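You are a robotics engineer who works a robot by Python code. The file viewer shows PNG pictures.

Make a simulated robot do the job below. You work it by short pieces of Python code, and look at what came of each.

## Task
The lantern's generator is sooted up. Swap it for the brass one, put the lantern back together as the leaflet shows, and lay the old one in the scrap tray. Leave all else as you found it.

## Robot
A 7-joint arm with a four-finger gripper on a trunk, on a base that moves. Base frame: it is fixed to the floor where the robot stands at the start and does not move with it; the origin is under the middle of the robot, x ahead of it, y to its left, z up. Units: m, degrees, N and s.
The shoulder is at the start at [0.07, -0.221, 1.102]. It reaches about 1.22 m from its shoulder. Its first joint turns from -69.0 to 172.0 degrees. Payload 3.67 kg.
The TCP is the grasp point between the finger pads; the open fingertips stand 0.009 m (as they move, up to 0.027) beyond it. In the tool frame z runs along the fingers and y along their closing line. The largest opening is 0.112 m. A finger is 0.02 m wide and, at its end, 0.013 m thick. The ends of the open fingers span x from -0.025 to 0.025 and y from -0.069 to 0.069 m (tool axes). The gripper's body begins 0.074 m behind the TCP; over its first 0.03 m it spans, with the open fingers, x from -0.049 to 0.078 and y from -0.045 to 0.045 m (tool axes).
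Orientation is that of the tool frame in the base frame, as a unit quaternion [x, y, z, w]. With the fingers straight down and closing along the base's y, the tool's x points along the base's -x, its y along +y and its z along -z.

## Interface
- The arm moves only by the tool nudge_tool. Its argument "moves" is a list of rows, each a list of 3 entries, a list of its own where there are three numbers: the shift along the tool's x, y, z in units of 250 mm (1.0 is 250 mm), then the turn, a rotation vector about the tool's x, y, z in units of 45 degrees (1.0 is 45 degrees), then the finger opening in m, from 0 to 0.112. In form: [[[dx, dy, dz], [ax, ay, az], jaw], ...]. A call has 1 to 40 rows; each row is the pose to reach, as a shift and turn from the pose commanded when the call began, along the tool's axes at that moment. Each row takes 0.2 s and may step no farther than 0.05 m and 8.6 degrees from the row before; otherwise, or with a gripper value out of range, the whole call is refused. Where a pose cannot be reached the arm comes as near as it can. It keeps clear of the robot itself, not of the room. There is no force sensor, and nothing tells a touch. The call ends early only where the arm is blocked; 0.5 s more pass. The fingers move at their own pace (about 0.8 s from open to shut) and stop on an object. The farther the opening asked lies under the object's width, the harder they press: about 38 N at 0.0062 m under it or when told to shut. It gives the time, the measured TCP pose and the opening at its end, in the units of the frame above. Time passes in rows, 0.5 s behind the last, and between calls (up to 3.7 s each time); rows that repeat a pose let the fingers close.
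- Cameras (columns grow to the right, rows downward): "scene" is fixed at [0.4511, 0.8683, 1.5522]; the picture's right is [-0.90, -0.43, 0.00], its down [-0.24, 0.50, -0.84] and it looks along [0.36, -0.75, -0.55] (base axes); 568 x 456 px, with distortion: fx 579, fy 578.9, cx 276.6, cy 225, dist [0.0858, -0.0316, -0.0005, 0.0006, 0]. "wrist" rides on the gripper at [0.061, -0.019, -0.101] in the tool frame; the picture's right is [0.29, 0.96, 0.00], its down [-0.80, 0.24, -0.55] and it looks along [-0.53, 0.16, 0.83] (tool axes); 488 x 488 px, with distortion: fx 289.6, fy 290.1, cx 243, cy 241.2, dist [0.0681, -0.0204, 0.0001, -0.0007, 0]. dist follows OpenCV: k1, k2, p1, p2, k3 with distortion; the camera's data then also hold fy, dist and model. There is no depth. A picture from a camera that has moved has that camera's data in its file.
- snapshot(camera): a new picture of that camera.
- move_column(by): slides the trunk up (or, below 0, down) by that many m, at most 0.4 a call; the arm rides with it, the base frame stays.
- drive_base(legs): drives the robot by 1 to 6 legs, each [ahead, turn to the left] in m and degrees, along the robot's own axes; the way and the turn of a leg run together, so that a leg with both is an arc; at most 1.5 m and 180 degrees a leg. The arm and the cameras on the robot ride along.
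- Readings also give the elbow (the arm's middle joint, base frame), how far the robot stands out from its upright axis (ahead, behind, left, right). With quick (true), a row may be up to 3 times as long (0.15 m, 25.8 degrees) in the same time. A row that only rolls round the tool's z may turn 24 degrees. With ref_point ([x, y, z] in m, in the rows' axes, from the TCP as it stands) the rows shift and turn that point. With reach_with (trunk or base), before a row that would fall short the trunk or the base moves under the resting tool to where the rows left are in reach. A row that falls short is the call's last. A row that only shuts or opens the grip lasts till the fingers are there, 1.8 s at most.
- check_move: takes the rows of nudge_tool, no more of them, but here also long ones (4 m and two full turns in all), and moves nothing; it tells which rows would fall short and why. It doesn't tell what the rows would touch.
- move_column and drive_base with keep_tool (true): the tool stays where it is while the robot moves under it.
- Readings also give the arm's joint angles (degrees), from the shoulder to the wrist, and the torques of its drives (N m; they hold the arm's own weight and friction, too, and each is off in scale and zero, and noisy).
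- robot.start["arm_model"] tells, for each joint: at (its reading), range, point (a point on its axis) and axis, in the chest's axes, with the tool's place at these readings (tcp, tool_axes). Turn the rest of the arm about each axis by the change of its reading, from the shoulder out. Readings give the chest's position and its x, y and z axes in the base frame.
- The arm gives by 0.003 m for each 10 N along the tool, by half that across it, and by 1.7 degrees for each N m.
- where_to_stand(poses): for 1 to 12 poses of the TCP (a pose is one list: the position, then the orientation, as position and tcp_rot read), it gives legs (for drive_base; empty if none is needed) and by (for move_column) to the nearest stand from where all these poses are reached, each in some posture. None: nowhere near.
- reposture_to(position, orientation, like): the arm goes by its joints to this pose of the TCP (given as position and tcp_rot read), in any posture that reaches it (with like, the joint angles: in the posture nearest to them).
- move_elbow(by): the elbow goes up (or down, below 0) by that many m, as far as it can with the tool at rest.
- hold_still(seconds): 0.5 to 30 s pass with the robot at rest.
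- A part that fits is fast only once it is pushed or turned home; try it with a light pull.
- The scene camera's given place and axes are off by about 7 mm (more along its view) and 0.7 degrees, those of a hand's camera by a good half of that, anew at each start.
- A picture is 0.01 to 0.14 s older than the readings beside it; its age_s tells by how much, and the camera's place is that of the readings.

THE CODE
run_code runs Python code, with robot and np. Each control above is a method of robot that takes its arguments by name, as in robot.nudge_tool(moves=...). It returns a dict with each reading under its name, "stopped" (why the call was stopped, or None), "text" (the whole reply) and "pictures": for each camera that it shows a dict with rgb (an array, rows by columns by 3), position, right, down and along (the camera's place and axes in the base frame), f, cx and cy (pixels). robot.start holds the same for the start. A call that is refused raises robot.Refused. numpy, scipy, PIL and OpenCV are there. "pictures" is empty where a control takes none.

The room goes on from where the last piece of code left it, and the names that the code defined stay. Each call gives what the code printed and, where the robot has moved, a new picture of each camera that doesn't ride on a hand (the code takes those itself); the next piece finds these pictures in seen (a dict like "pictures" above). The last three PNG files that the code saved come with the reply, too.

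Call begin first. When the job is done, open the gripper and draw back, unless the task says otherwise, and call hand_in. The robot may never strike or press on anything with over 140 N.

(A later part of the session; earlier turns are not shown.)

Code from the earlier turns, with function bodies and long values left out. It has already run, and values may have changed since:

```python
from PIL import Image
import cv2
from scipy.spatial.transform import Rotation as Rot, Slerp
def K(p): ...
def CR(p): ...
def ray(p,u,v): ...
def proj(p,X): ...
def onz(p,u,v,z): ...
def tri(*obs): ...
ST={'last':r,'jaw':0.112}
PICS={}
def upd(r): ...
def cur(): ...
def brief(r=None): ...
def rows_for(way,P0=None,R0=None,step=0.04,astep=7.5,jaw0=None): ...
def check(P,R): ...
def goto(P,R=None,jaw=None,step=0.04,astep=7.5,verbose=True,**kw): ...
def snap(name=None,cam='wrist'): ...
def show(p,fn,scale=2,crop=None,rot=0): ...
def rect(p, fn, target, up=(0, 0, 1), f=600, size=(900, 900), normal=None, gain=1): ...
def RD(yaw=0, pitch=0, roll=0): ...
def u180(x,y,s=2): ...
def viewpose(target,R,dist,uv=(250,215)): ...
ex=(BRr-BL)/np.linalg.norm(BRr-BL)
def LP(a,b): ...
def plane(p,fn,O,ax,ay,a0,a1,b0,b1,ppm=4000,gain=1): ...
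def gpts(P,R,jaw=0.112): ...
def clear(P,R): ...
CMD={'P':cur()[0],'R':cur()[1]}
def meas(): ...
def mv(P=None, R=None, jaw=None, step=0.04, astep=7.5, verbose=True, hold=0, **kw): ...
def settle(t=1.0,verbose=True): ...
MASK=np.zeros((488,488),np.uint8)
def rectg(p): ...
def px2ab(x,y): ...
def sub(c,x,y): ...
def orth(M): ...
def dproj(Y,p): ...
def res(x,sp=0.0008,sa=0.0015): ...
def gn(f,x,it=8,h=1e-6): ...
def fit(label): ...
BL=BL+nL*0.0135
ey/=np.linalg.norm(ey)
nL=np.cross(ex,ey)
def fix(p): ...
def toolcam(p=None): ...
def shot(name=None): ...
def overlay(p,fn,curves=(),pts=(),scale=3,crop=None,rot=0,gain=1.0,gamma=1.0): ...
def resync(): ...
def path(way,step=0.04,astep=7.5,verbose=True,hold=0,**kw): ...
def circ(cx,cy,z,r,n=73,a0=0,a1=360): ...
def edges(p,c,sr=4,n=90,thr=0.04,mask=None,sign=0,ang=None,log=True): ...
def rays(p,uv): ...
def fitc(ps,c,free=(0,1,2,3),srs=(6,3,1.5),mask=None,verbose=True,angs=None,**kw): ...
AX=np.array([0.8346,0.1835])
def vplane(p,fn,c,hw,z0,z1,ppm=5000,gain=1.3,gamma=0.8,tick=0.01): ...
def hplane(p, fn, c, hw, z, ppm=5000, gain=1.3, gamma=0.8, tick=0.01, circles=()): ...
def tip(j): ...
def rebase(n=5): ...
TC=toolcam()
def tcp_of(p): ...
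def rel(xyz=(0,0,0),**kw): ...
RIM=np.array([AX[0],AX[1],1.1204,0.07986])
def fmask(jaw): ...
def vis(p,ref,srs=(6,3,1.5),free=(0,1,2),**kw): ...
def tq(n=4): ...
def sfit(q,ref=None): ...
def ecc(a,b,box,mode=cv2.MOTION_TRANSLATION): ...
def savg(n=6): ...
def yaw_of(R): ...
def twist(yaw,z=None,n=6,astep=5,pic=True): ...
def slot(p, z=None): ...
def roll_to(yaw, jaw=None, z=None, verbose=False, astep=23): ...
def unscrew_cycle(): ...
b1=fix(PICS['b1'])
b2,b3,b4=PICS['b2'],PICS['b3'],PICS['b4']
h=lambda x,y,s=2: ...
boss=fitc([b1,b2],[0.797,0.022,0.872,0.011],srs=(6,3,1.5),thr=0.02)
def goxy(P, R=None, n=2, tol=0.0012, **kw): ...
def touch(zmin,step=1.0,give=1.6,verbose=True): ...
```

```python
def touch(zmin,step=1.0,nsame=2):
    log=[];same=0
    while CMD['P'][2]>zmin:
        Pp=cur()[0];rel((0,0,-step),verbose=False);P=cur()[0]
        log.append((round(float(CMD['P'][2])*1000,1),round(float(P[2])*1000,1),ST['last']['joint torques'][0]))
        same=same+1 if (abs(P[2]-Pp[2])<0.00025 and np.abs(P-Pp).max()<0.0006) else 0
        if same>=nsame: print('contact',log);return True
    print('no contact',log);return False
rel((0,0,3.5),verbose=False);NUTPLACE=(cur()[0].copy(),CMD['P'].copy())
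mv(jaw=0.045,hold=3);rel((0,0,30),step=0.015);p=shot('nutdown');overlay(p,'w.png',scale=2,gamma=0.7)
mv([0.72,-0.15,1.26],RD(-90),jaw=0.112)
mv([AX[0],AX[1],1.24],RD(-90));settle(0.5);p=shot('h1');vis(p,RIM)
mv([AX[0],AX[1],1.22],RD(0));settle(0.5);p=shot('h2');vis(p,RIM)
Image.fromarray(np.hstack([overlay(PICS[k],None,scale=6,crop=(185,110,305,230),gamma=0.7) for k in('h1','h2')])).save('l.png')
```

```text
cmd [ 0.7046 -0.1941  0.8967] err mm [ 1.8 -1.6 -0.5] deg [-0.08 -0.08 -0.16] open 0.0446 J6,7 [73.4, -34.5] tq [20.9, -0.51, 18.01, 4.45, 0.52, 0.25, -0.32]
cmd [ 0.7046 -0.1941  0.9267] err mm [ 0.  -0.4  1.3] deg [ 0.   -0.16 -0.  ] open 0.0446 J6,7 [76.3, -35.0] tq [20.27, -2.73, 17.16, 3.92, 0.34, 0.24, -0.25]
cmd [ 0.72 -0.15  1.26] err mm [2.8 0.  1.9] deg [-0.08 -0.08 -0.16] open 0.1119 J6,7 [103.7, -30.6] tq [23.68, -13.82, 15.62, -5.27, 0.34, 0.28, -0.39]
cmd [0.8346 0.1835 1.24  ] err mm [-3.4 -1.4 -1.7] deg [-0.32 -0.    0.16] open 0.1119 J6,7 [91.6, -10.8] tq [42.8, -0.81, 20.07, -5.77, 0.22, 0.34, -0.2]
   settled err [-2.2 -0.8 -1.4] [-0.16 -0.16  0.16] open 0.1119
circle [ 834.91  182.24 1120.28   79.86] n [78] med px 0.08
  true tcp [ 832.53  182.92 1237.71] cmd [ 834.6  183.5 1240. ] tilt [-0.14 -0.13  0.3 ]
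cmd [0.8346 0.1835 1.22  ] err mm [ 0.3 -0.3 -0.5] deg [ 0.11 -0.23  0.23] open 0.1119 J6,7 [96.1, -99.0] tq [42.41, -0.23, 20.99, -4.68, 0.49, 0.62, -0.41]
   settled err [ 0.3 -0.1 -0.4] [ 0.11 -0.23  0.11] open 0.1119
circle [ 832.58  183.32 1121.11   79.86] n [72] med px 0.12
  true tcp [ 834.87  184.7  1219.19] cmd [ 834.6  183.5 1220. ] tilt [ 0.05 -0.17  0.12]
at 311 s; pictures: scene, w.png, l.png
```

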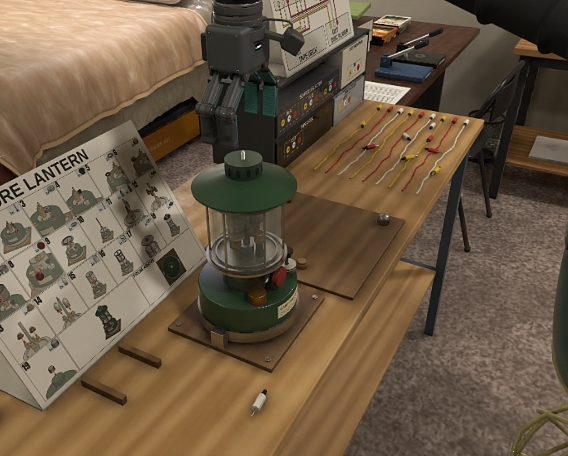

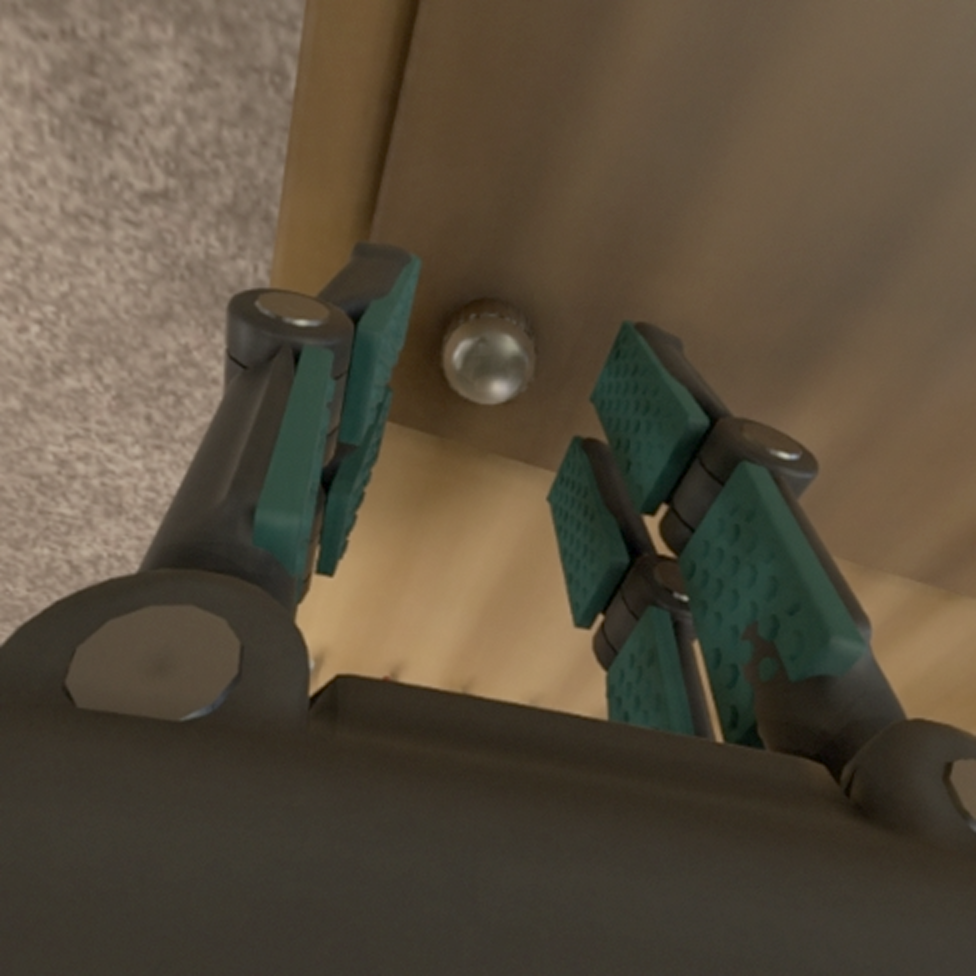

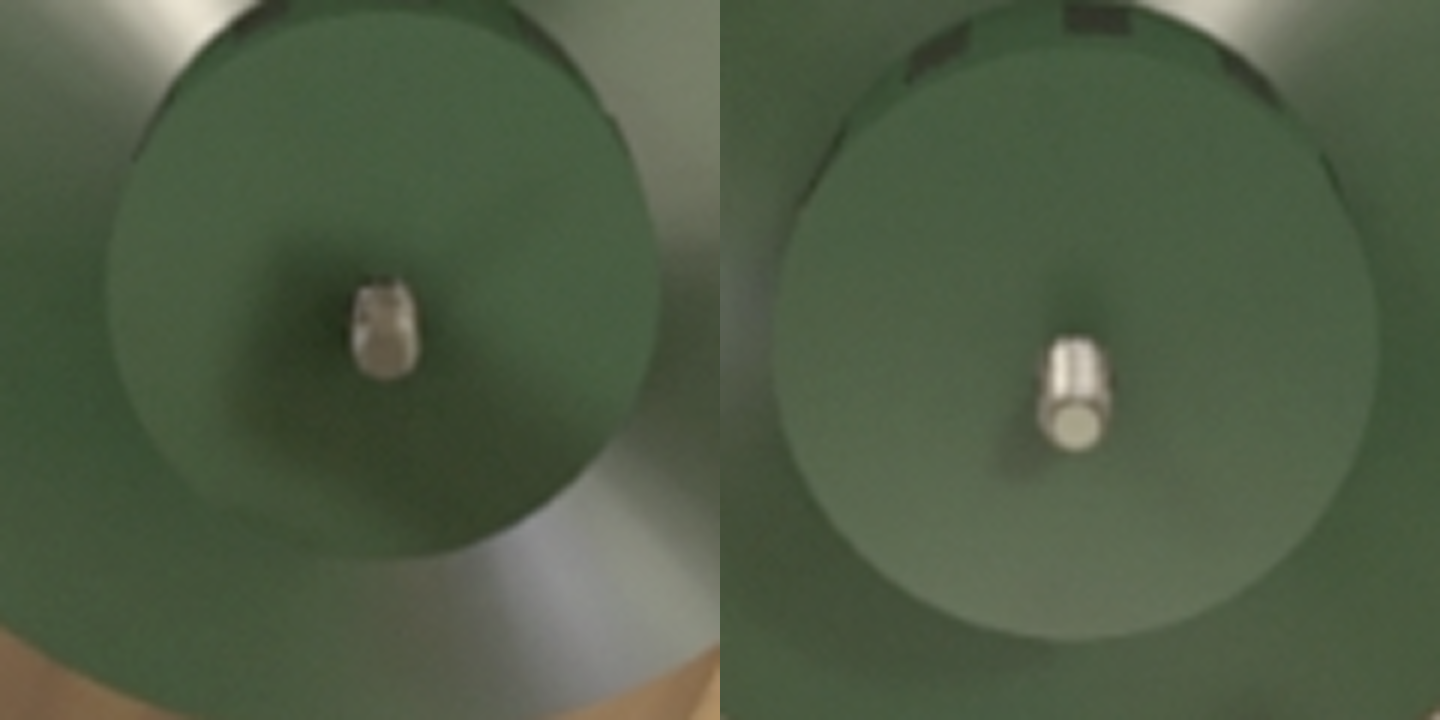

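```python
ZT=0.860;ZB=0.868
def bp(p):
    if 'bp' not in p:
        g=np.log(cv2.cvtColor(p['rgb'],cv2.COLOR_RGB2GRAY).astype(np.float32)+8)
        p['bp']=cv2.GaussianBlur(g,(0,0),0.8)-cv2.GaussianBlur(g,(0,0),3.0)
    return p['bp']
def depth_pts(p,uv):
    d=rays(p,uv);o=p['position'];t=((BL-o)@nL)/(d@nL);X=o+d*t[:,None];a=(X-BL)@ex;b=(X-BL)@ey
    onl=(t>0)&(a>0.002)&(a<0.42)&(b>0.012)&(b<0.30)
    t2=(0.864-o[2])/d[:,2];X2=o+d*t2[:,None]
    ont=(t2>0)&(X2[:,0]>0.68+0.048*(X2[:,1]-0.3))&(X2[:,0]<1.0)&(X2[:,1]<0.62)&(X2[:,1]>-0.8)
    return np.where(onl[:,None],X,X2),onl|ont,onl
def cylmask(p,cyls):
    m=np.full(p['rgb'].shape[:2],255,np.uint8)
    for (cx,cy,r,z0,z1) in cyls:
        X=np.vstack([circ(cx,cy,z0,r,37),circ(cx,cy,z1,r,37)]);Y=(X-p['position'])@CR(p);X=X[(Y[:,2]>0.02)&(np.hypot(Y[:,0],Y[:,1])<1.6*Y[:,2])]
        if len(X)>2: cv2.fillConvexPoly(m,cv2.convexHull(np.clip(proj(p,X),-2000,2500).astype(np.int32)),0)
    return m
def setpose(p,P,R):
    q={k:v for k,v in p.items()};M=R.as_matrix()@CR(TC);q['position']=P+R.apply(TC['position']);q['right'],q['down'],q['along']=M[:,0],M[:,1],M[:,2];return q
def mkkey(p,Pt,cyls,n=150):
    q=setpose(p,Pt,tcp_of(p)[1]);m=cv2.erode(fmask(p['jaw'])&cylmask(q,cyls),np.ones((15,15),np.uint8),borderValue=0)
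    m[:9]=0;m[-9:]=0;m[:,:9]=0;m[:,-9:]=0
    uv=cv2.goodFeaturesToTrack(bp(q),400,0.01,6,mask=m,blockSize=7)[:,0];X,ok,onl=depth_pts(q,uv)
    q['uv']=uv[ok][:n];q['X']=X[ok][:n];q['onl']=onl[ok][:n];print('key feats',len(q['uv']),'on leaflet',q['onl'].sum());return q
def reloc(p,keys,cyls=(),verbose=True,sa=0.0012):
    if isinstance(keys,dict): keys=[keys]
    P0,R0=tcp_of(p);q=p;m=cv2.erode(fmask(p['jaw'])&cylmask(p,cyls),np.ones((13,13),np.uint8));Hh=6;S=4
    gx,gy=np.meshgrid(np.arange(-Hh,Hh+1),np.arange(-Hh,Hh+1));G=bp(p);x=np.zeros(6)
    for it in range(2):
        Xs=[];Us=[]
        for key in keys:
            u=proj(q,key['X'])
            for X,uu,onl in zip(key['X'],u,key['onl']):
                ui=np.round(uu).astype(int)
                if min(ui)<Hh+S+1 or max(ui)>487-Hh-S-1 or not m[ui[1],ui[0]]: continue
                d=rays(q,np.c_[(gx+ui[0]).ravel(),(gy+ui[1]).ravel()].astype(float));n=nL if onl else np.array([0,0,1.])
                W=q['position']+d*(((X-q['position'])@n)/(d@n))[:,None];uk=proj(key,W).reshape(2*Hh+1,2*Hh+1,2).astype(np.float32)
                t=cv2.remap(bp(key),uk[...,0],uk[...,1],cv2.INTER_CUBIC)
                c=cv2.matchTemplate(G[ui[1]-Hh-S:ui[1]+Hh+S+1,ui[0]-Hh-S:ui[0]+Hh+S+1],t,cv2.TM_CCOEFF_NORMED)
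                _,v,_,(cx,cy)=cv2.minMaxLoc(c)
                if v<0.85 or cx in(0,2*S) or cy in(0,2*S): continue
                sx,sy=sub(c,cx,cy);Xs.append(X);Us.append(uu+[sx-S,sy-S])
        Xs=np.array(Xs);Us=np.array(Us)
        if len(Xs)<5: print('reloc failed',len(Xs));return p
        f=lambda x:setpose(p,P0+x[:3],Rot.from_rotvec(x[3:])*R0)
        w=np.ones(len(Xs))
        for k in range(3):
            def rs(x):
                qq=f(x);return np.r_[((dproj((Xs-qq['position'])@CR(qq),qq)-Us)*w[:,None]/0.12).ravel(),x[:3]/0.001,x[3:]/sa]
            x,rr,J=gn(rs,x,it=3);q=f(x);e=np.linalg.norm(dproj((Xs-q['position'])@CR(q),q)-Us,axis=1);w=1/np.sqrt(1+(e/0.25)**2)
    sd=np.sqrt(np.diag(np.linalg.inv(J.T@J)))
    if verbose: print('  reloc n',len(Xs),'med %.2f'%np.median(e),'tcp',((P0+x[:3])*1000).round(2),'sd',(sd[:3]*1000).round(2),'cmd',(p['cmd'][0]*1000).round(2),'tilt',((Rot.from_rotvec(x[3:])*R0)*p['cmd'][1].inv()).as_rotvec(degrees=True).round(2))
    return q
LCYL=[(AX[0],AX[1],0.084,1.11,1.125),(AX[0],AX[1],0.07,0.96,1.12)]
K1=mkkey(PICS['h1'],vis(PICS['h1'],RIM),LCYL)
mv([AX[0],AX[1],1.21],RD(-90),jaw=0.075);settle(0.5);p=shot();Pt=vis(p,RIM);q=reloc(p,K1,LCYL)
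mv(CMD['P']+np.r_[AX-Pt[:2],-0.0395],step=0.01);settle(0.5);p=shot();Pt=vis(p,RIM);q=reloc(p,K1,LCYL)
overlay(p,'w.png',pts=K1['X'],scale=2,gamma=0.7);
```

```text
circle [ 834.91  182.24 1120.28   79.86] n [78] med px 0.08
  true tcp [ 832.53  182.92 1237.71] cmd [ 834.6  183.5 1240. ] tilt [-0.14 -0.13  0.3 ]
key feats 82 on leaflet 72
cmd [0.8346 0.1835 1.21  ] err mm [0.3 0.1 0. ] deg [-0.16  0.16 -0.24] open 0.0749 J6,7 [90.6, -10.1] tq [41.99, 0.04, 18.83, -4.18, 0.44, 0.29, -0.17]
   settled err [0.3 0.1 0. ] [-0.08  0.08 -0.08] open 0.0749
circle [ 834.57  183.85 1119.79   79.86] n [45] med px 0.09
  true tcp [ 835.81  183.39 1209.56] cmd [ 834.6  183.5 1210. ] tilt [-0.16  0.05  0.06]
  reloc n 44 med 0.06 tcp [ 836.11  183.05 1209.38] sd [0.27 0.15 0.16] cmd [ 834.6  183.5 1210. ] tilt [-0.08  0.08  0.07]
cmd [0.8334 0.1836 1.1705] err mm [ 2.  -1.4 -0.6] deg [ 0.    0.   -0.08] open 0.0749 J6,7 [88.0, -9.6] tq [42.75, -1.42, 21.03, -4.45, 0.44, 0.54, -0.24]
   settled err [ 2.  -1.4 -0.6] [-0.08  0.08 -0.08] open 0.0749
circle [ 835.58  183.6  1120.73   79.86] n [36] med px 0.09
  true tcp [ 834.94  183.95 1169.88] cmd [ 833.39  183.61 1170.5 ] tilt [-0.1  -0.01  0.09]
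  reloc n 27 med 0.06 tcp [ 834.97  184.   1169.66] sd [0.28 0.18 0.19] cmd [ 833.39  183.61 1170.5 ] tilt [-0.12  0.03  0.1 ]
at 316 s; pictures: scene, w.png
```

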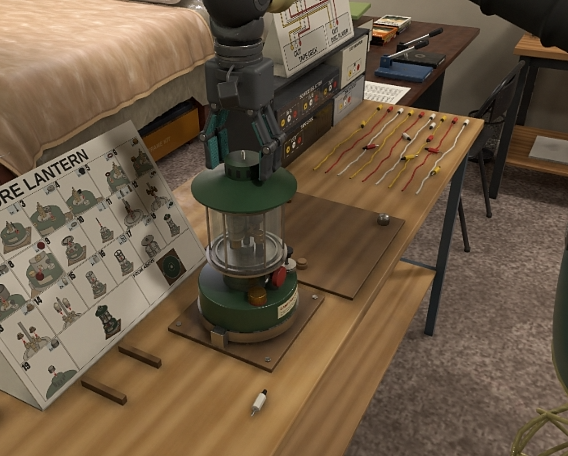

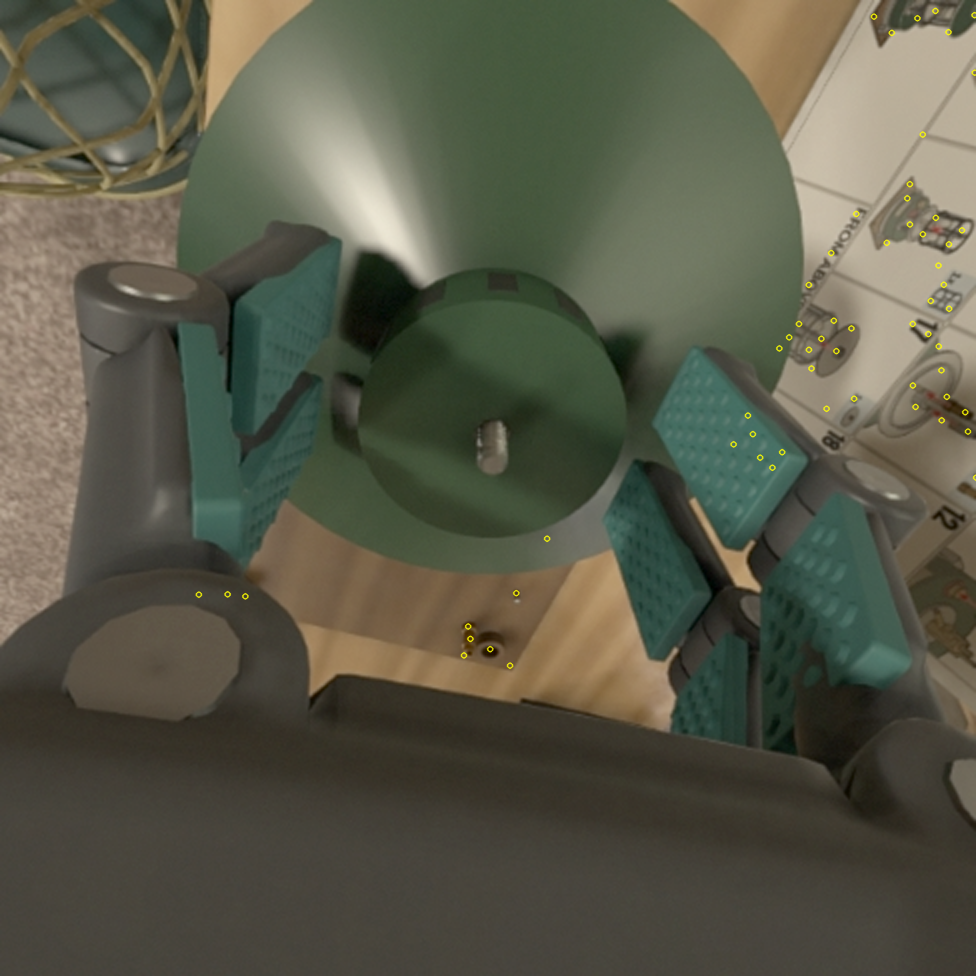

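```python
rel((-0.3,-0.3,1),verbose=False);mv(jaw=0.049,hold=3);settle(0.5);p=shot('hg');Pt=vis(p,RIM);KH=mkkey(p,Pt,LCYL);SH=savg(4);t0=tq(3)
def lift_test(key,ref,n=3,dz=2,cyls=LCYL):
    for i in range(n):
        rel((0,0,dz),verbose=False);p=shot();q=reloc(p,key,cyls);c=fitc([q],ref+np.array([0,0,tcp_of(q)[0][2]-tcp_of(key)[0][2],0]),free=(0,1,2),mask=fmask(p['jaw']),srs=(3,1.5));print('   tq',ST['last']['joint torques'][0],'open',p['jaw'])
    return q
q=lift_test(KH,RIM)
```

```text
cmd [0.8331 0.1833 1.1715] err mm [1.4 0.8 0.2] deg [-0.08  0.08 -0.08] open 0.0523 J6,7 [88.0, -9.6] tq [42.29, -2.44, 19.51, -4.07, 0.44, 0.28, -0.31]
   settled err [1.4 0.8 0.2] [-0.08  0.08 -0.08] open 0.0523
circle [ 832.74  183.58 1120.57   79.86] n [34] med px 0.1
  true tcp [ 835.33  183.4  1170.5 ] cmd [ 833.09  183.31 1171.5 ] tilt [-0.08  0.03  0.03]
key feats 41 on leaflet 40
  reloc n 37 med 0.05 tcp [ 835.89  182.93 1172.17] sd [0.27 0.18 0.17] cmd [ 833.09  183.31 1173.5 ] tilt [-0.1   0.08  0.01]
circle [ 835.11  183.02 1122.06   79.86] n [35] med px 0.13
   tq 43.39 open 0.0523
  reloc n 39 med 0.06 tcp [ 835.63  182.44 1174.61] sd [0.27 0.19 0.17] cmd [ 833.09  183.31 1175.5 ] tilt [-0.12  0.04  0.  ]
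circle [ 834.89  182.5  1124.52   79.86] n [34] med px 0.11
   tq 43.94 open 0.0523
  reloc n 39 med 0.04 tcp [ 836.02  182.18 1176.3 ] sd [0.27 0.18 0.17] cmd [ 833.09  183.31 1177.5 ] tilt [-0.09  0.1   0.02]
circle [ 835.19  182.3  1126.17   79.86] n [36] med px 0.15
   tq 41.66 open 0.0523
at 322 s; pictures: scene
```

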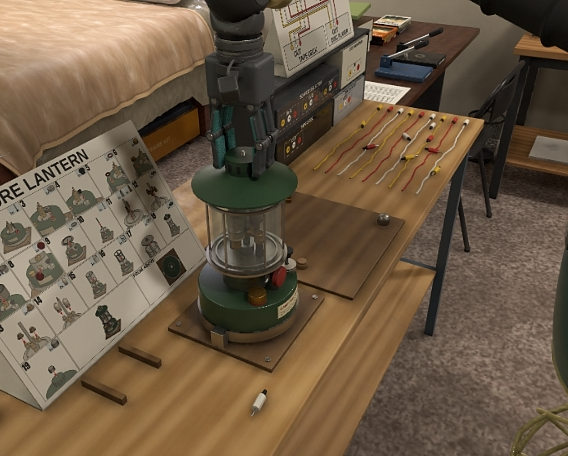

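```python
def armclear():
    P,R=cur();W=P-0.222*R.apply([0,0,1]);E=np.array(ST['last']['elbow']);pts=W+(E-W)*np.linspace(0,1,40)[:,None]
    rr=np.linalg.norm(pts[:,:2]-AX,axis=1)
    d=np.hypot(np.maximum(rr-0.005,0),np.maximum(pts[:,2]-1.177,0));d2=np.hypot(np.maximum(rr-0.065,0),np.maximum(pts[:,2]-1.13,0))
    print('elbow',E,'forearm axis to lantern %.3f'%min(d.min(),d2.min()))
rel((0,0,8),step=0.004);KH2=shot('hl8');rel((0,0,12),step=0.005);KH3=shot('hl20');rel((0,0,55),step=0.015)
s=savg(3);overlay(s,'s.png',scale=5,crop=(170,60,320,290),gamma=0.7)
mv([0.80,0.52,1.25],RD(-90));armclear();mv([0.80,0.52,1.05]);armclear();settle(0.5);p=shot('hp');overlay(p,'w.png',scale=2,gamma=0.7,curves=[circ(0.8,0.52,0.86,0.08)]);
```

```text
cmd [0.8331 0.1833 1.1855] err mm [-0.1 -0.4 -0.4] deg [-0.08  0.08 -0.08] open 0.0523 J6,7 [89.2, -9.7] tq [42.38, 0.25, 19.91, -3.92, 0.17, 0.39, -0.42]
cmd [0.8331 0.1833 1.1975] err mm [ 1.5 -0.9  0.3] deg [-0.08  0.08 -0.08] open 0.0523 J6,7 [89.8, -10.0] tq [42.35, -1.86, 19.73, -4.41, 0.5, 0.3, -0.32]
cmd [0.8331 0.1833 1.2525] err mm [ 2.  -0.2  0.3] deg [-0.08  0.08 -0.  ] open 0.0523 J6,7 [93.1, -11.1] tq [43.7, -1.31, 20.47, -5.69, 0.63, 0.46, -0.44]
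cmd [0.8  0.52 1.25] err mm [-0.2  2.7 -2.3] deg [-0.32 -0.16 -0.  ] open 0.0523 J6,7 [90.3, -1.8] tq [43.64, 10.36, 19.82, -4.97, 0.3, 0.33, -0.34]
elbow [0.7512 0.044  1.4568] forearm axis to lantern 0.291
cmd [0.8  0.52 1.05] err mm [ 1.7 -0.5 -1.3] deg [-0.16 -0.16  0.08] open 0.0523 J6,7 [78.9, 1.7] tq [45.39, 5.27, 20.27, -3.2, 0.45, 0.39, -0.24]
elbow [0.781  0.0489 1.3588] forearm axis to lantern 0.159
   settled err [ 2.   1.3 -0.6] [-0.16 -0.16  0.08] open 0.0523
at 330 s; pictures: scene, s.png, w.png
```

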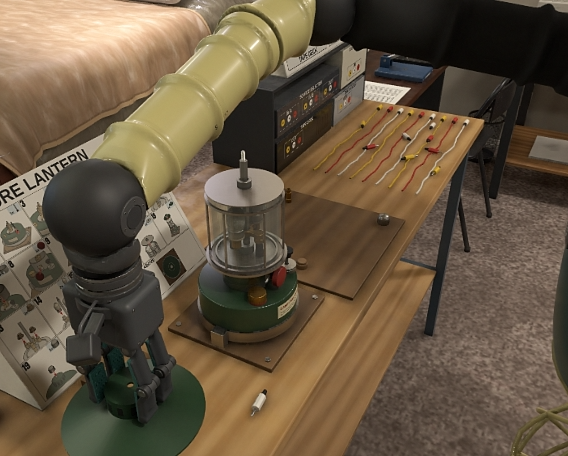

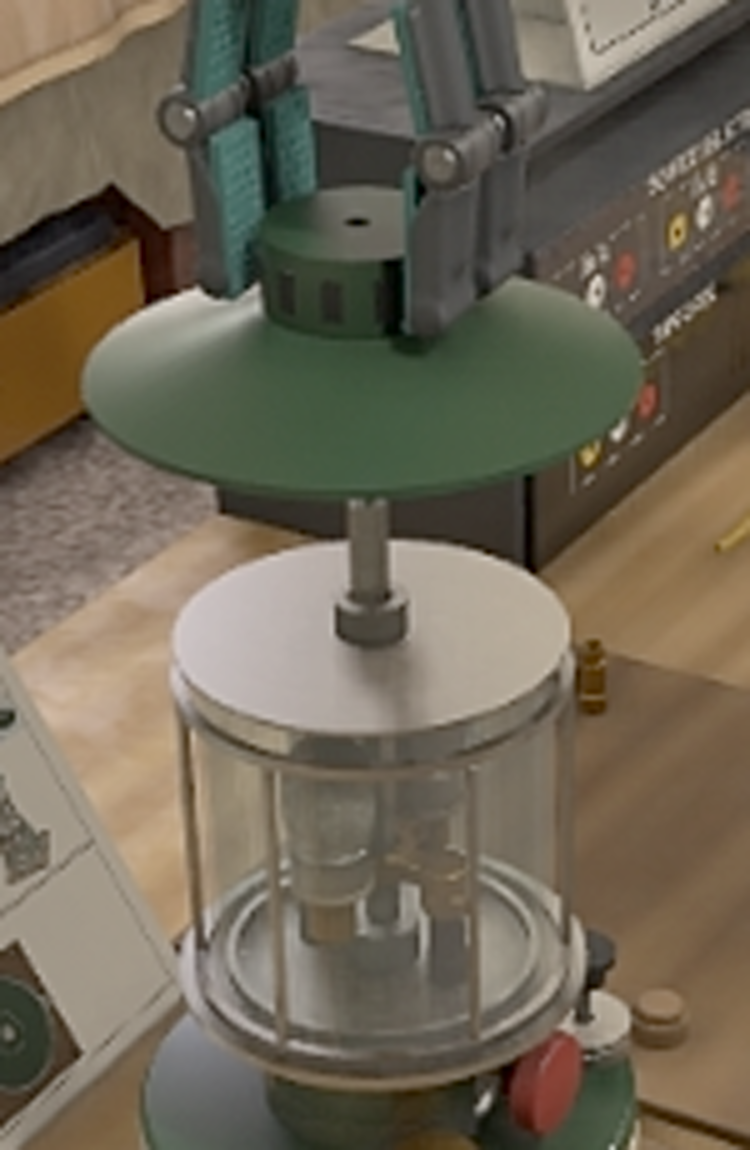

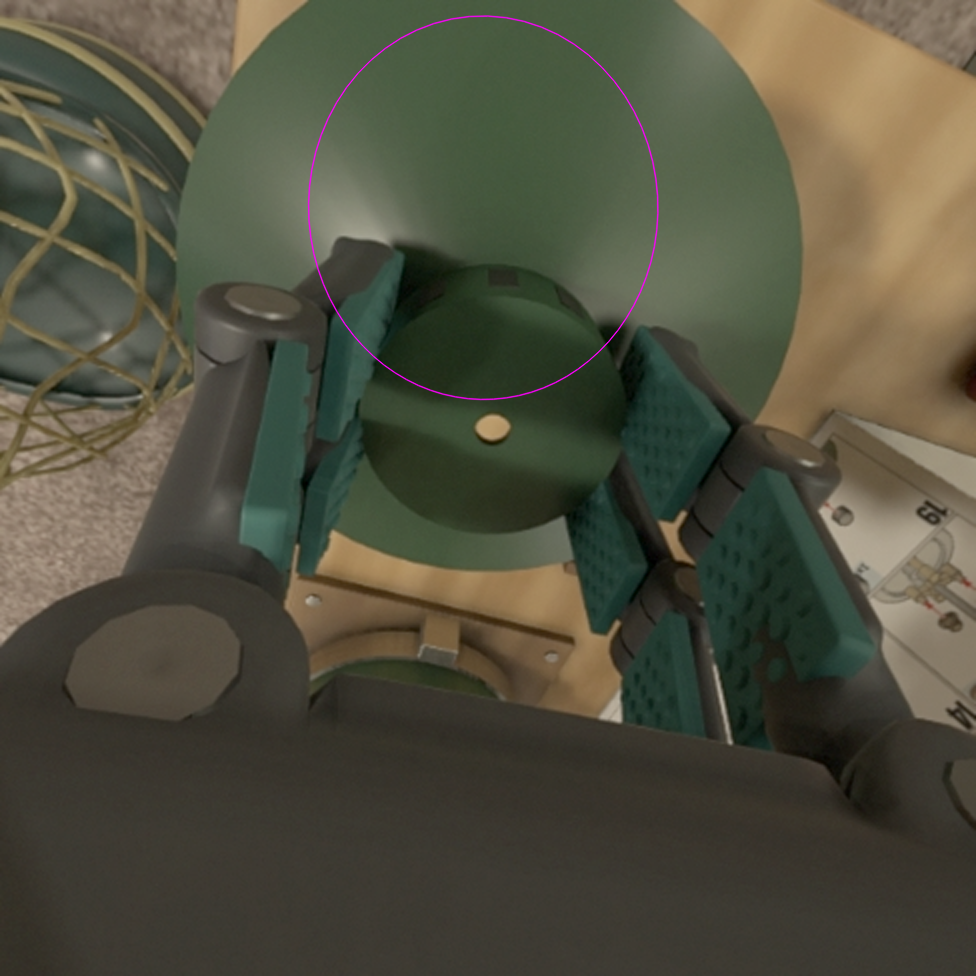

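```python
r=upd(robot.move_elbow(by=0.2));print(r['text']);armclear()
mv([0.795,0.525,0.98]);armclear()
```

```text
clock: 331.7
position: [0.801, 0.5204, 1.0508]
tcp_rot: [0.707, 0.708, 0.0, 0.002]
opening: 0.0523
joint angles: [127.1, -17.9, 50.5, 86.9, 140.4, 51.9, -15.8]
joint torques: [40.13, 18.55, 11.42, -11.42, 0.19, 0.51, -0.24]
elbow: [0.6695, 0.1496, 1.5465]
trunk travel left (down, up): [-0.72, 0.12]
robot x, y, heading: [0.1975, 0.168, 1.4]
stands out: [0.67, 0.28, 0.423, 0.305]
chest position: [0.1967, 0.1721, 1.2711]
chest axes: [[0.9997, 0.0253, 0.0004], [-0.0253, 0.9997, -0.0006], [-0.0004, 0.0006, 1.0]]
elbow [0.6695 0.1496 1.5465] forearm axis to lantern 0.283
cmd [0.795 0.525 0.98 ] err mm [ 2.8 -2.1 -2.9] deg [-0.16 -0.16  0.08] open 0.0523 J6,7 [52.1, -8.1] tq [41.65, 13.22, 12.47, -9.12, 0.51, 0.3, -0.19]
elbow [0.7111 0.1394 1.4766] forearm axis to lantern 0.225
at 333 s; pictures: scene
```

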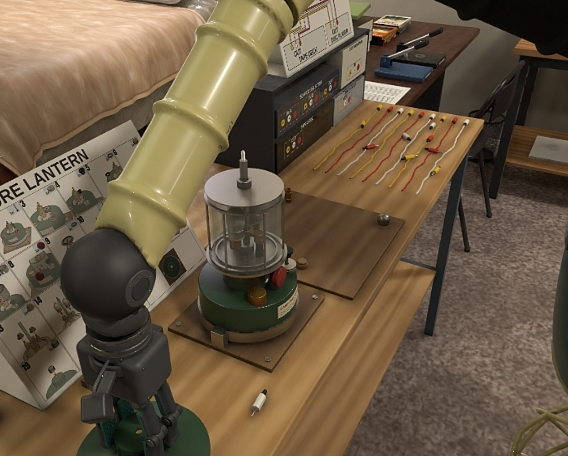

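```python
goxy([0.795,0.525,0.925],step=0.02);armclear();touch(0.903,step=1.5)
```

```text
at [0.7954 0.5257 0.925 ] cmd [0.7927 0.5264 0.9256] J [109.9, -15.7, 54.1, 85.2, 117.8, 53.5, -3.3]
elbow [0.7386 0.1334 1.4197] forearm axis to lantern 0.180
contact [(924.1, 923.6, 43.18), (922.6, 921.3, 44.96), (921.1, 918.7, 43.59), (919.6, 918.5, 43.48), (918.1, 917.9, 43.3), (916.6, 915.1, 42.6), (915.1, 913.9, 42.58), (913.6, 913.8, 41.27), (912.1, 913.7, 40.3)]
at 340 s; pictures: scene
```

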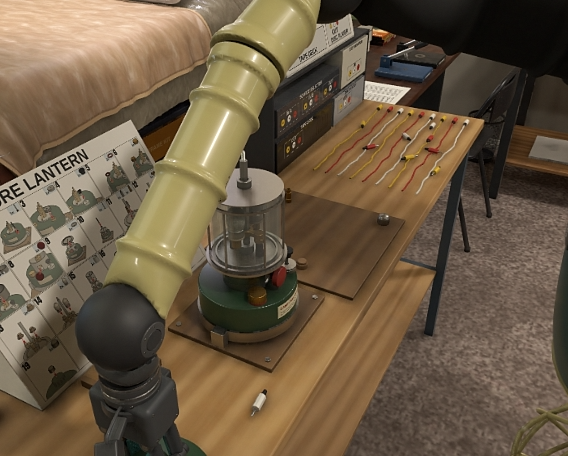

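```python
rel((0,0,2),verbose=False);mv(jaw=0.08,hold=3);settle(0.5);p=shot('hooddown')
HOODP=fitc([p],[0.795,0.525,0.863,RIM[3]],free=(0,1,2),mask=fmask(p['jaw']));print(tcp_of(p)[0])
rel((0,0,60),step=0.02);mv([0.80,0.50,1.25],jaw=0.112);armclear()
for i,(yaw,P) in enumerate(((-90,[AX[0],AX[1],1.215]),(-180,[AX[0],AX[1],1.215]),(0,[AX[0],AX[1],1.215]))):
    mv(P,RD(yaw));settle(0.5,False);shot('s%d'%i)
mv([0.74,0.18,1.19],RD(0,25));settle(0.5,False);shot('s3')
Image.fromarray(np.hstack([overlay(PICS[k],None,scale=2,gamma=0.7) for k in('s0','s3')])).save('w.png')
```

```text
cmd [0.7927 0.5264 0.9141] err mm [ 2.5 -1.6 -1.4] deg [-0.16 -0.16  0.08] open 0.0798 J6,7 [53.0, -2.9] tq [42.66, 10.99, 14.14, -7.33, 0.48, 0.38, -0.16]
   settled err [ 2.5 -1.6 -1.4] [-0.16 -0.16  0.08] open 0.0798
circle [794.68 527.67 863.22  79.86] n [41] med px 0.09
[0.7951 0.5275 0.9132]
cmd [0.7927 0.5264 0.9741] err mm [ 1.  -1.8 -2. ] deg [-0.08 -0.24  0.08] open 0.0798 J6,7 [56.5, -3.4] tq [42.32, 10.8, 14.94, -6.89, 0.39, 0.36, -0.3]
cmd [0.8  0.5  1.25] err mm [-2.5 -1.2 -3.3] deg [-0.08 -0.24  0.08] open 0.1115 J6,7 [74.5, -10.2] tq [40.12, 14.88, 14.19, -10.2, 0.3, 0.38, -0.24]
elbow [0.6844 0.0435 1.5744] forearm axis to lantern 0.366
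cmd [0.8346 0.1835 1.215 ] err mm [-1.9 -0.3 -0.2] deg [-0.08 -0.24  0.08] open 0.1115 J6,7 [71.6, -18.8] tq [37.78, -0.29, 16.15, -9.32, 0.44, 0.28, -0.22]
cmd [0.8346 0.1835 1.215 ] err mm [-0.3 -0.6  0.1] deg [-0.11  0.    0.  ] open 0.1115 J6,7 [59.5, 60.1] tq [35.16, 1.47, 12.14, -10.83, 0.32, 0.44, -0.26]
STOPPED clock: 357.1
position: [0.836, 0.1816, 1.2156]
tcp_rot: [-0.375, 0.927, -0.002, 0.001]
opening: 0.1115
joint angles: [155.0, 1.2, 26.8, 110.7, 163.6, 48.2, 172.7]
joint torques: [32.41, 7.48, 5.2, -13.37, 0.31, 0.36, -0.18]
elbow: [0.5212, -0.0375, 1.7315]
out of reach, approached as far as the arm can: row 19 (row 19: joint 5, 7 at its end (1 is at the shoulder); short by 0.001 m and 6.0 degrees)
joints allow a turn about the tool's z of: [0.0, -360.0]
trunk travel left (down, up): [-0.72, 0.12]
robot x, y, heading: [0.1974, 0.168, 1.5]
stands out: [0.708, 0.28, 0.3, 0.3]
chest position: [0.1978, 0.1721, 1.2725]
chest axes: [[0.9997, 0.0253, -0.0002], [-0.0253, 0.9997, 0.0001], [0.0002, -0.0001, 1.0]]
Traceback (most recent call last):
  File "code50", line 6, in <module>
    mv(P,RD(yaw));settle(0.5,False);shot('s%d'%i)
    ~~^^^^^^^^^^^
  File "code13", line 11, in mv
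    return path([(P,R,ST['jaw'])],step=step,astep=astep,verbose=verbose,hold=hold,**kw)
  File "code20", line 14, in path
    print('STOPPED',r['text']);resync();raise RuntimeError('stopped')
                                        ^^^^^^^^^^^^^^^^^^^^^^^^^^^^^
RuntimeError: stopped
at 357 s; pictures: scene
```

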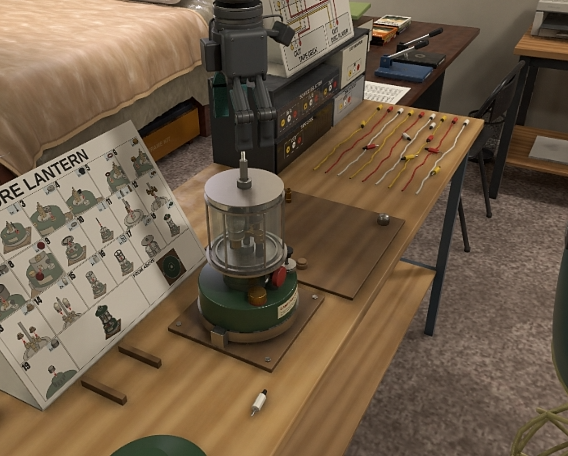

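```python
_mv=mv
def uyaw(R):
    y=yaw_of(R);return y-360 if y>75 else y
def mv(P=None,R=None,**kw):
    if R is not None and abs(uyaw(R)-uyaw(CMD['R']))>170:
        Pm=CMD['P'] if P is None else (CMD['P']+np.array(P))/2
        _mv(Pm,RD((uyaw(R)+uyaw(CMD['R']))/2),**{**kw,'verbose':False})
    return _mv(P,R,**kw)
_mv([AX[0],AX[1],1.215],RD(-225));mv(R=RD(-90))
r=upd(robot.move_elbow(by=-0.1));print(r['elbow'],r['joint angles'])
mv([AX[0],AX[1],1.215],RD(0));settle(0.5,False);shot('s2')
mv([0.74,0.18,1.19],RD(0,25));settle(0.5,False);shot('s3')
Image.fromarray(np.hstack([overlay(PICS[k],None,scale=2,gamma=0.7) for k in('s0','s3')])).save('w.png')
```

```text
cmd [0.8346 0.1835 1.215 ] err mm [ 0.2 -0.4 -1. ] deg [-0.11  0.04  0.18] open 0.1115 J6,7 [60.5, 106.0] tq [36.2, 0.39, 13.75, -10.04, 0.42, 0.47, -0.34]
cmd [0.8346 0.1835 1.215 ] err mm [-1.2 -0.4 -0.5] deg [0.16 0.   0.16] open 0.1115 J6,7 [77.2, -15.9] tq [38.71, -1.18, 16.31, -8.08, 0.48, 0.25, -0.18]
[0.7128, -0.2826, 1.4333] [110.9, 32.0, 84.5, 110.8, 108.6, 89.0, -10.8]
cmd [0.8346 0.1835 1.215 ] err mm [-0.9 -0.6 -0.9] deg [-0.11 -0.   -0.  ] open 0.1115 J6,7 [94.8, -99.1] tq [41.08, 1.46, 19.76, -3.14, 0.5, 0.45, -0.45]
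cmd [0.74 0.18 1.19] err mm [-1.3 -0.1  0.1] deg [ 0.16 -0.18 -0.2 ] open 0.1115 J6,7 [90.9, -77.2] tq [36.34, -0.45, 16.31, -4.48, -0.16, 0.54, -0.28]
at 371 s; pictures: scene, w.png
```

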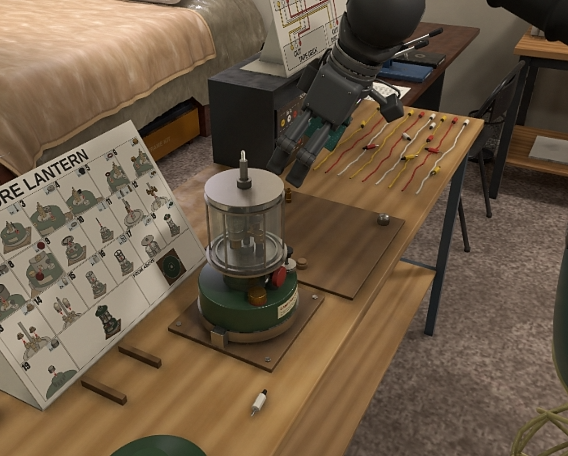

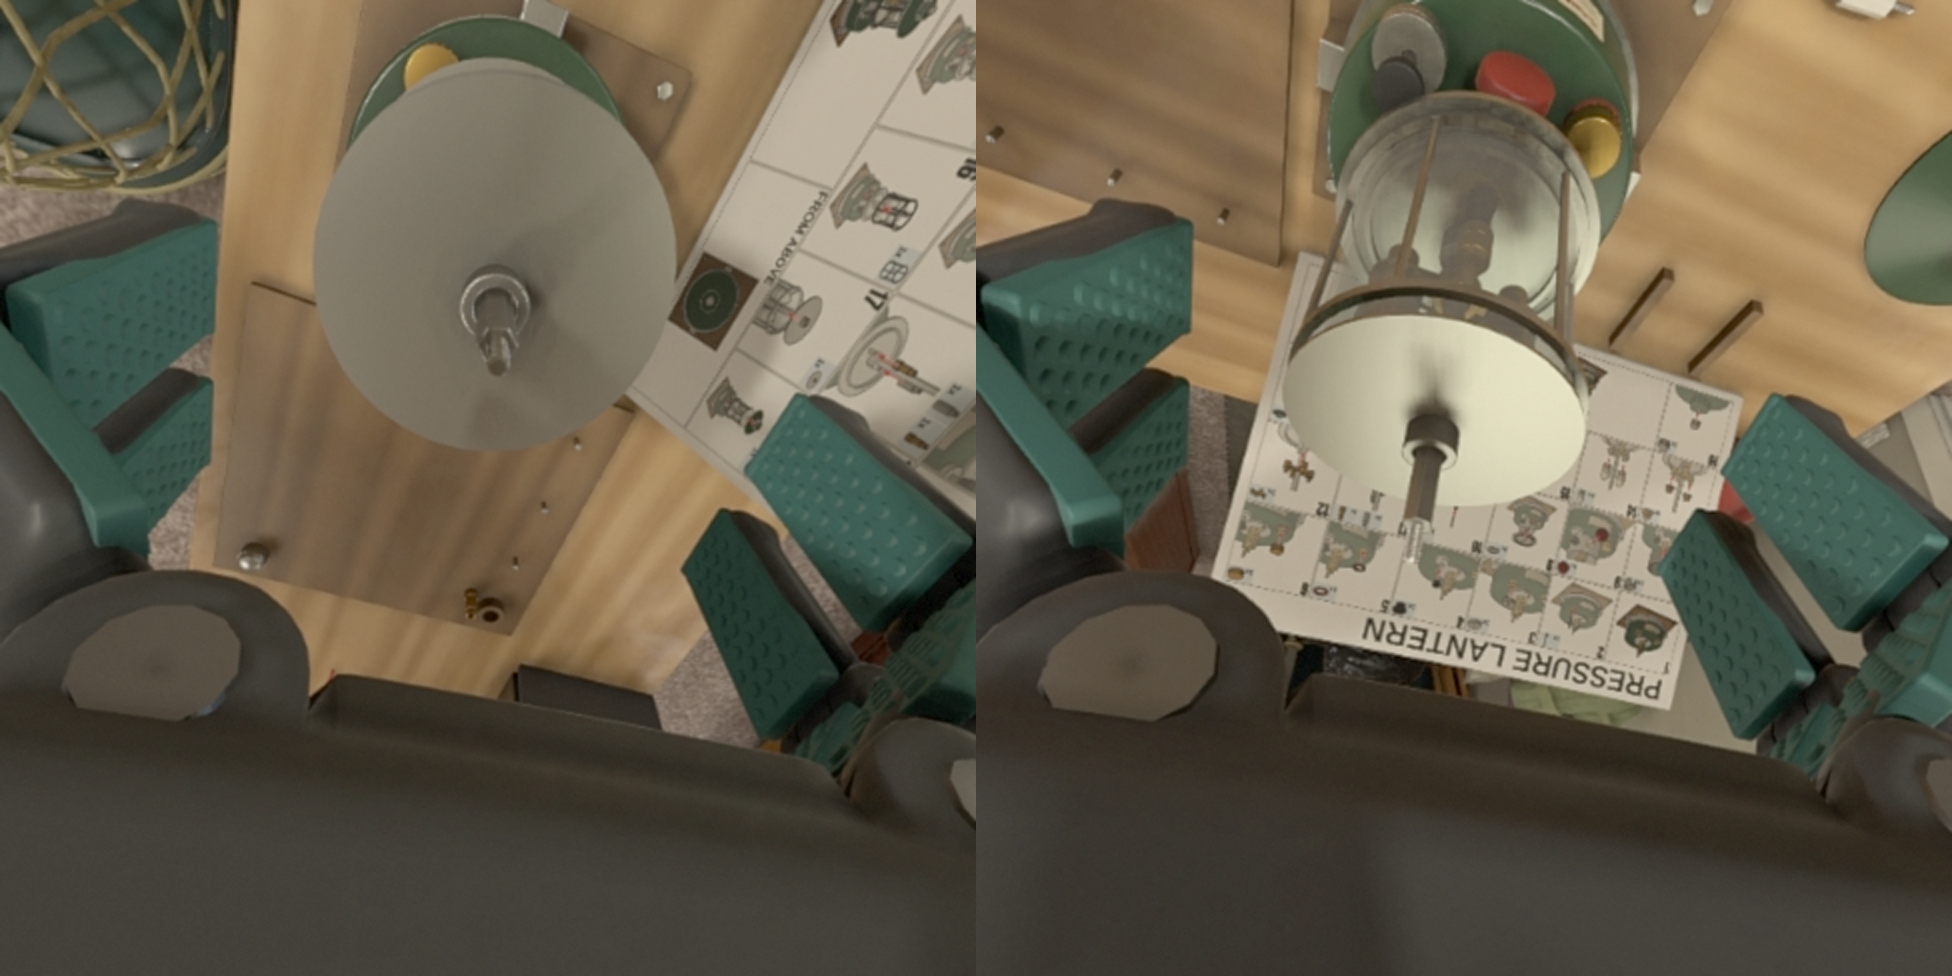

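```python
# more key frames, tied to the hood's rim while it was in place
K0=mkkey(PICS['h2'],vis(PICS['h2'],RIM,verbose=False),LCYL);K2=mkkey(PICS['t2'],vis(PICS['t2'],RIM,verbose=False),LCYL)
LC2=[(AX[0],AX[1],0.066,0.96,1.125),(AX[0],AX[1],0.012,1.1,1.18)]
Q=[reloc(PICS['s0'],K1,LC2),reloc(PICS['s1'],K2,LC2),reloc(PICS['s2'],K0,LC2),reloc(PICS['s3'],K0,LC2)]
SHI=fitc(Q,[AX[0],AX[1],1.115,0.06],srs=(8,4,2,1.5),mask=MASK)
for q in Q: fitc([q],SHI,free=(0,1),srs=(2,1.5),mask=MASK)
HUB=fitc(Q,[SHI[0],SHI[1],1.127,0.0105],srs=(3,2,1.5),mask=MASK)
vplane(Q[3],'w.png',AX,0.08,1.03,1.19,6000)
Image.fromarray(np.hstack([overlay(q,None,curves=[circ(*SHI),circ(*HUB)],scale=3.5,gamma=0.7,crop=(140,20,350,290)) for q in (Q[0],Q[3])])).save('l.png')
```

```text
true tcp [ 834.87  184.7  1219.19] cmd [ 834.6  183.5 1220. ] tilt [ 0.05 -0.17  0.12]
key feats 118 on leaflet 108
  true tcp [ 833.36  183.14 1225.79] cmd [ 835.  182. 1225.] tilt [0.07 0.05 0.01]
key feats 2 on leaflet 0
  reloc n 58 med 0.06 tcp [ 833.31  182.1  1214.38] sd [0.21 0.13 0.13] cmd [ 834.6  183.5 1215. ] tilt [-0.08 -0.28  0.04]
reloc failed 2
  reloc n 109 med 0.09 tcp [ 833.19  183.64 1213.51] sd [0.13 0.11 0.07] cmd [ 834.6  183.5 1215. ] tilt [ 0.1   0.03 -0.1 ]
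  reloc n 36 med 0.08 tcp [ 739.17  181.05 1188.69] sd [0.34 0.37 0.32] cmd [ 740.  180. 1190.] tilt [ 0.12 -0.04 -0.14]
circle [ 834.42  183.58 1116.89   60.16] n [63, 83, 69, 74] med px 0.34
circle [ 834.67  183.48 1116.89   60.16] n [60] med px 0.14
circle [ 833.73  183.17 1116.89   60.16] n [84] med px 0.11
circle [ 834.74  183.67 1116.89   60.16] n [64] med px 0.15
circle [ 834.34  183.54 1116.89   60.16] n [74] med px 0.2
circle [ 834.74  183.47 1128.77   11.22] n [63, 59, 47, 66] med px 0.21
at 371 s; pictures: w.png, l.png
```

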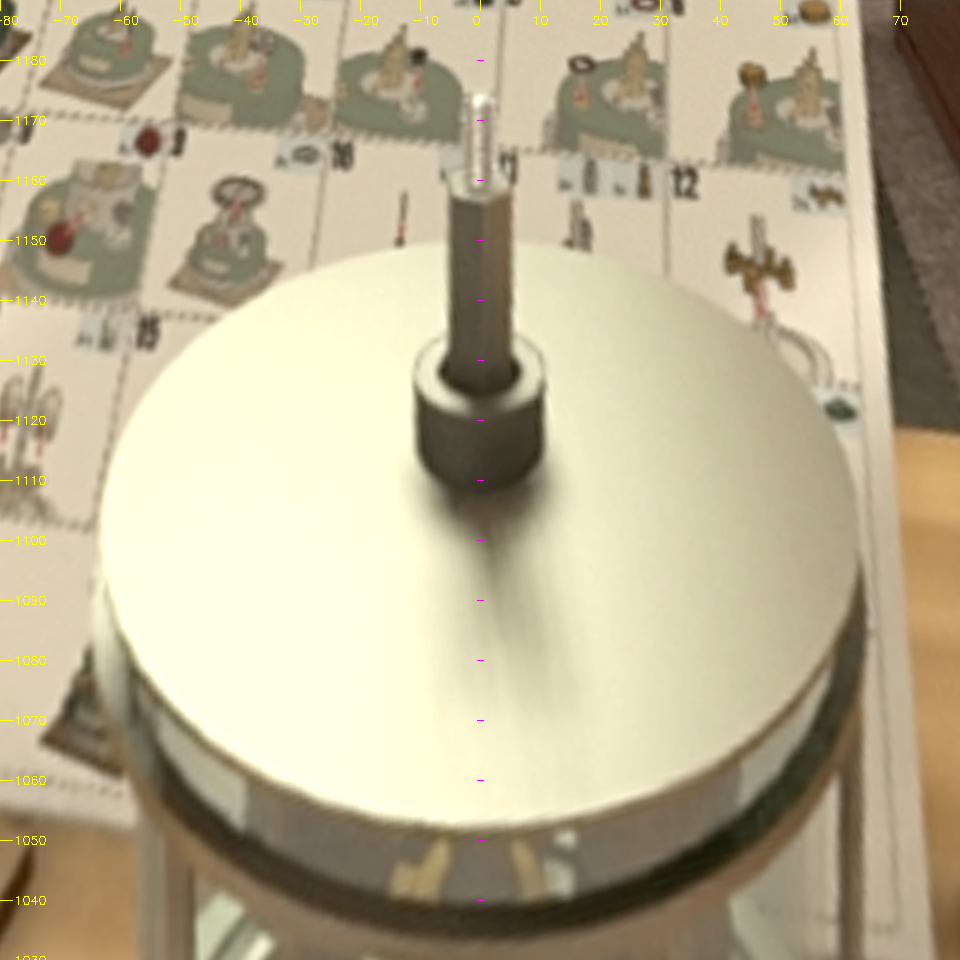

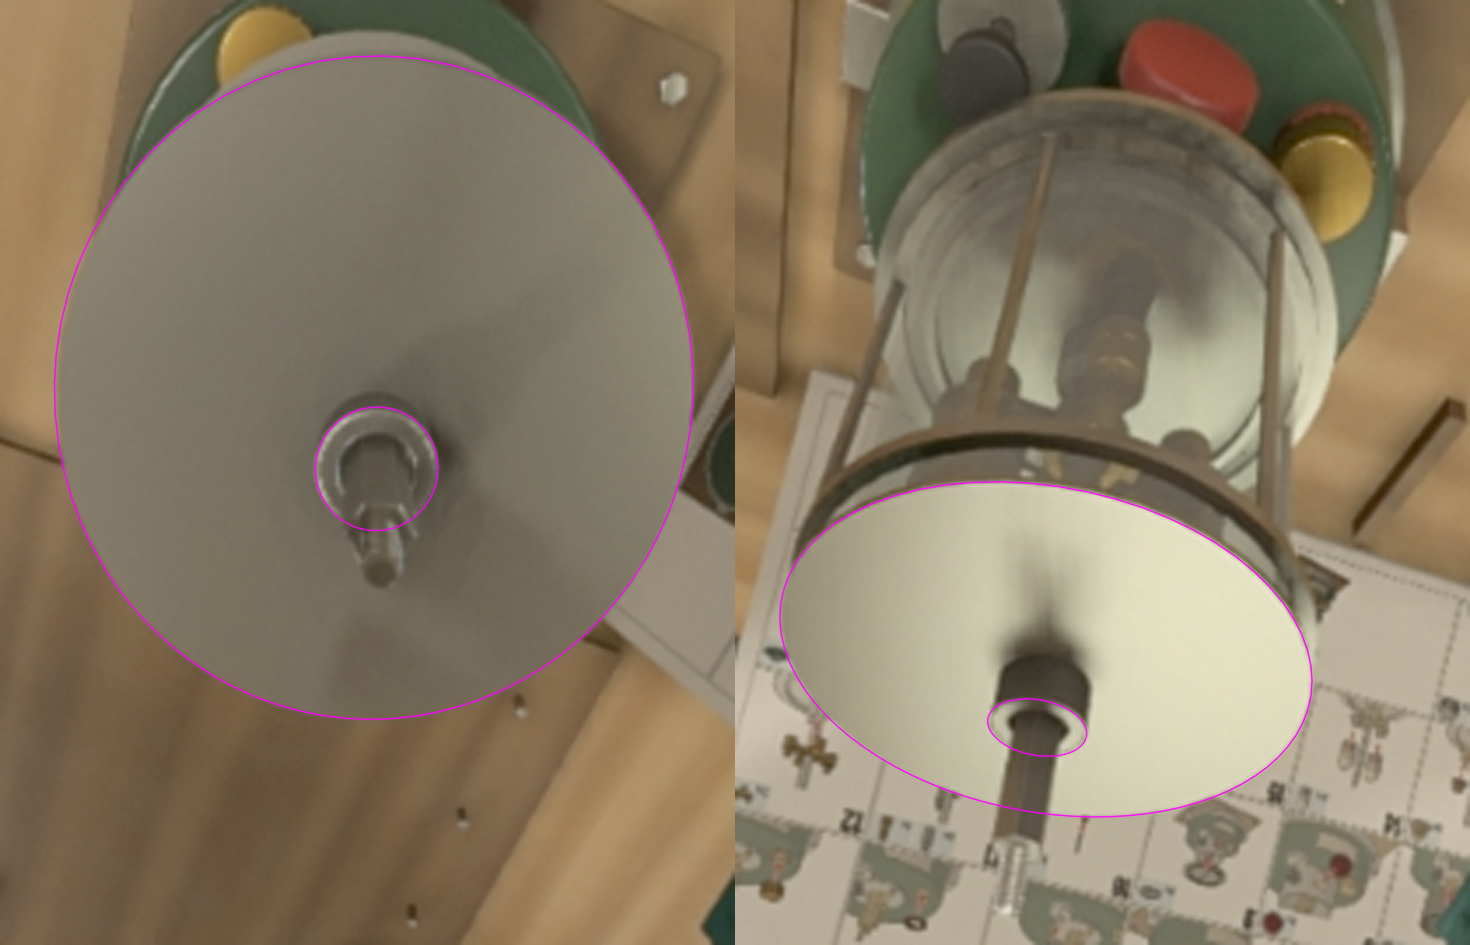

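```python
SHI[:2]=AX
KS=mkkey(Q[0],tcp_of(Q[0])[0],LC2)
def servo(target,loc,n=3,tol=0.0005,step=0.01):
    # loc(p) gives the true TCP; trim the command until it is at target
    for i in range(n):
        settle(0.5,False);p=shot();Pt=loc(p);e=np.array(target)-Pt
        if np.abs(e).max()<tol or i==n-1: return p,Pt
        mv(CMD['P']+e*0.85,verbose=False,step=step)
def by(keys,cyls): return lambda p:tcp_of(reloc(p,keys,cyls))[0]
mv([0.80,0.183,1.24],RD(-20));mv([AX[0],AX[1],1.215],RD(-90),jaw=0.045)
servo([AX[0],AX[1],1.215],by([K1,KS],LC2),n=2,tol=0.0008)
rel((0,0,-62),step=0.012)
p,Pt=servo([AX[0],AX[1],1.1465],by([K1,KS,KH],LC2));vis(p,SHI)
overlay(p,'w.png',scale=2,gamma=0.7);
```

```text
key feats 86 on leaflet 73
cmd [0.8   0.183 1.24 ] err mm [-1.6 -0.1 -0.9] deg [-0.   -0.   -0.28] open 0.1115 J6,7 [95.1, -75.7] tq [40.72, -0.32, 18.48, -4.05, 0.42, 0.38, -0.34]
cmd [0.8346 0.1835 1.215 ] err mm [-1.2 -0.5 -1.7] deg [-0.08  0.24 -0.  ] open 0.0452 J6,7 [89.1, -10.9] tq [41.74, -0.46, 20.0, -4.81, 0.27, 0.32, -0.41]
  reloc n 125 med 0.05 tcp [ 834.76  183.4  1213.3 ] sd [0.19 0.09 0.1 ] cmd [ 834.6  183.5 1215. ] tilt [0.07 0.2  0.22]
  reloc n 128 med 0.06 tcp [ 834.35  183.81 1214.92] sd [0.19 0.09 0.1 ] cmd [ 834.47  183.58 1216.45] tilt [0.05 0.13 0.22]
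cmd [0.8345 0.1836 1.1544] err mm [-1.8  0.1 -2.2] deg [-0.    0.16  0.16] open 0.0452 J6,7 [85.6, -9.7] tq [41.98, -0.86, 18.79, -4.7, 0.41, 0.35, -0.08]
  reloc n 78 med 0.18 tcp [ 833.99  183.55 1152.08] sd [0.25 0.19 0.19] cmd [ 834.47  183.58 1154.45] tilt [0.12 0.21 0.21]
  reloc n 69 med 0.18 tcp [ 834.94  183.6  1147.87] sd [0.26 0.28 0.21] cmd [ 834.99  183.54 1149.7 ] tilt [0.1  0.17 0.24]
  reloc n 69 med 0.13 tcp [ 835.03  183.7  1147.02] sd [0.26 0.27 0.2 ] cmd [ 834.7   183.46 1148.53] tilt [0.03 0.2  0.18]
circle [ 834.98  184.63 1117.29   60.16] n [29] med px 0.23
  true tcp [ 835.44  183.3  1146.64] cmd [ 834.7   183.46 1148.53] tilt [-0.01  0.2   0.16]
at 381 s; pictures: scene, w.png
```

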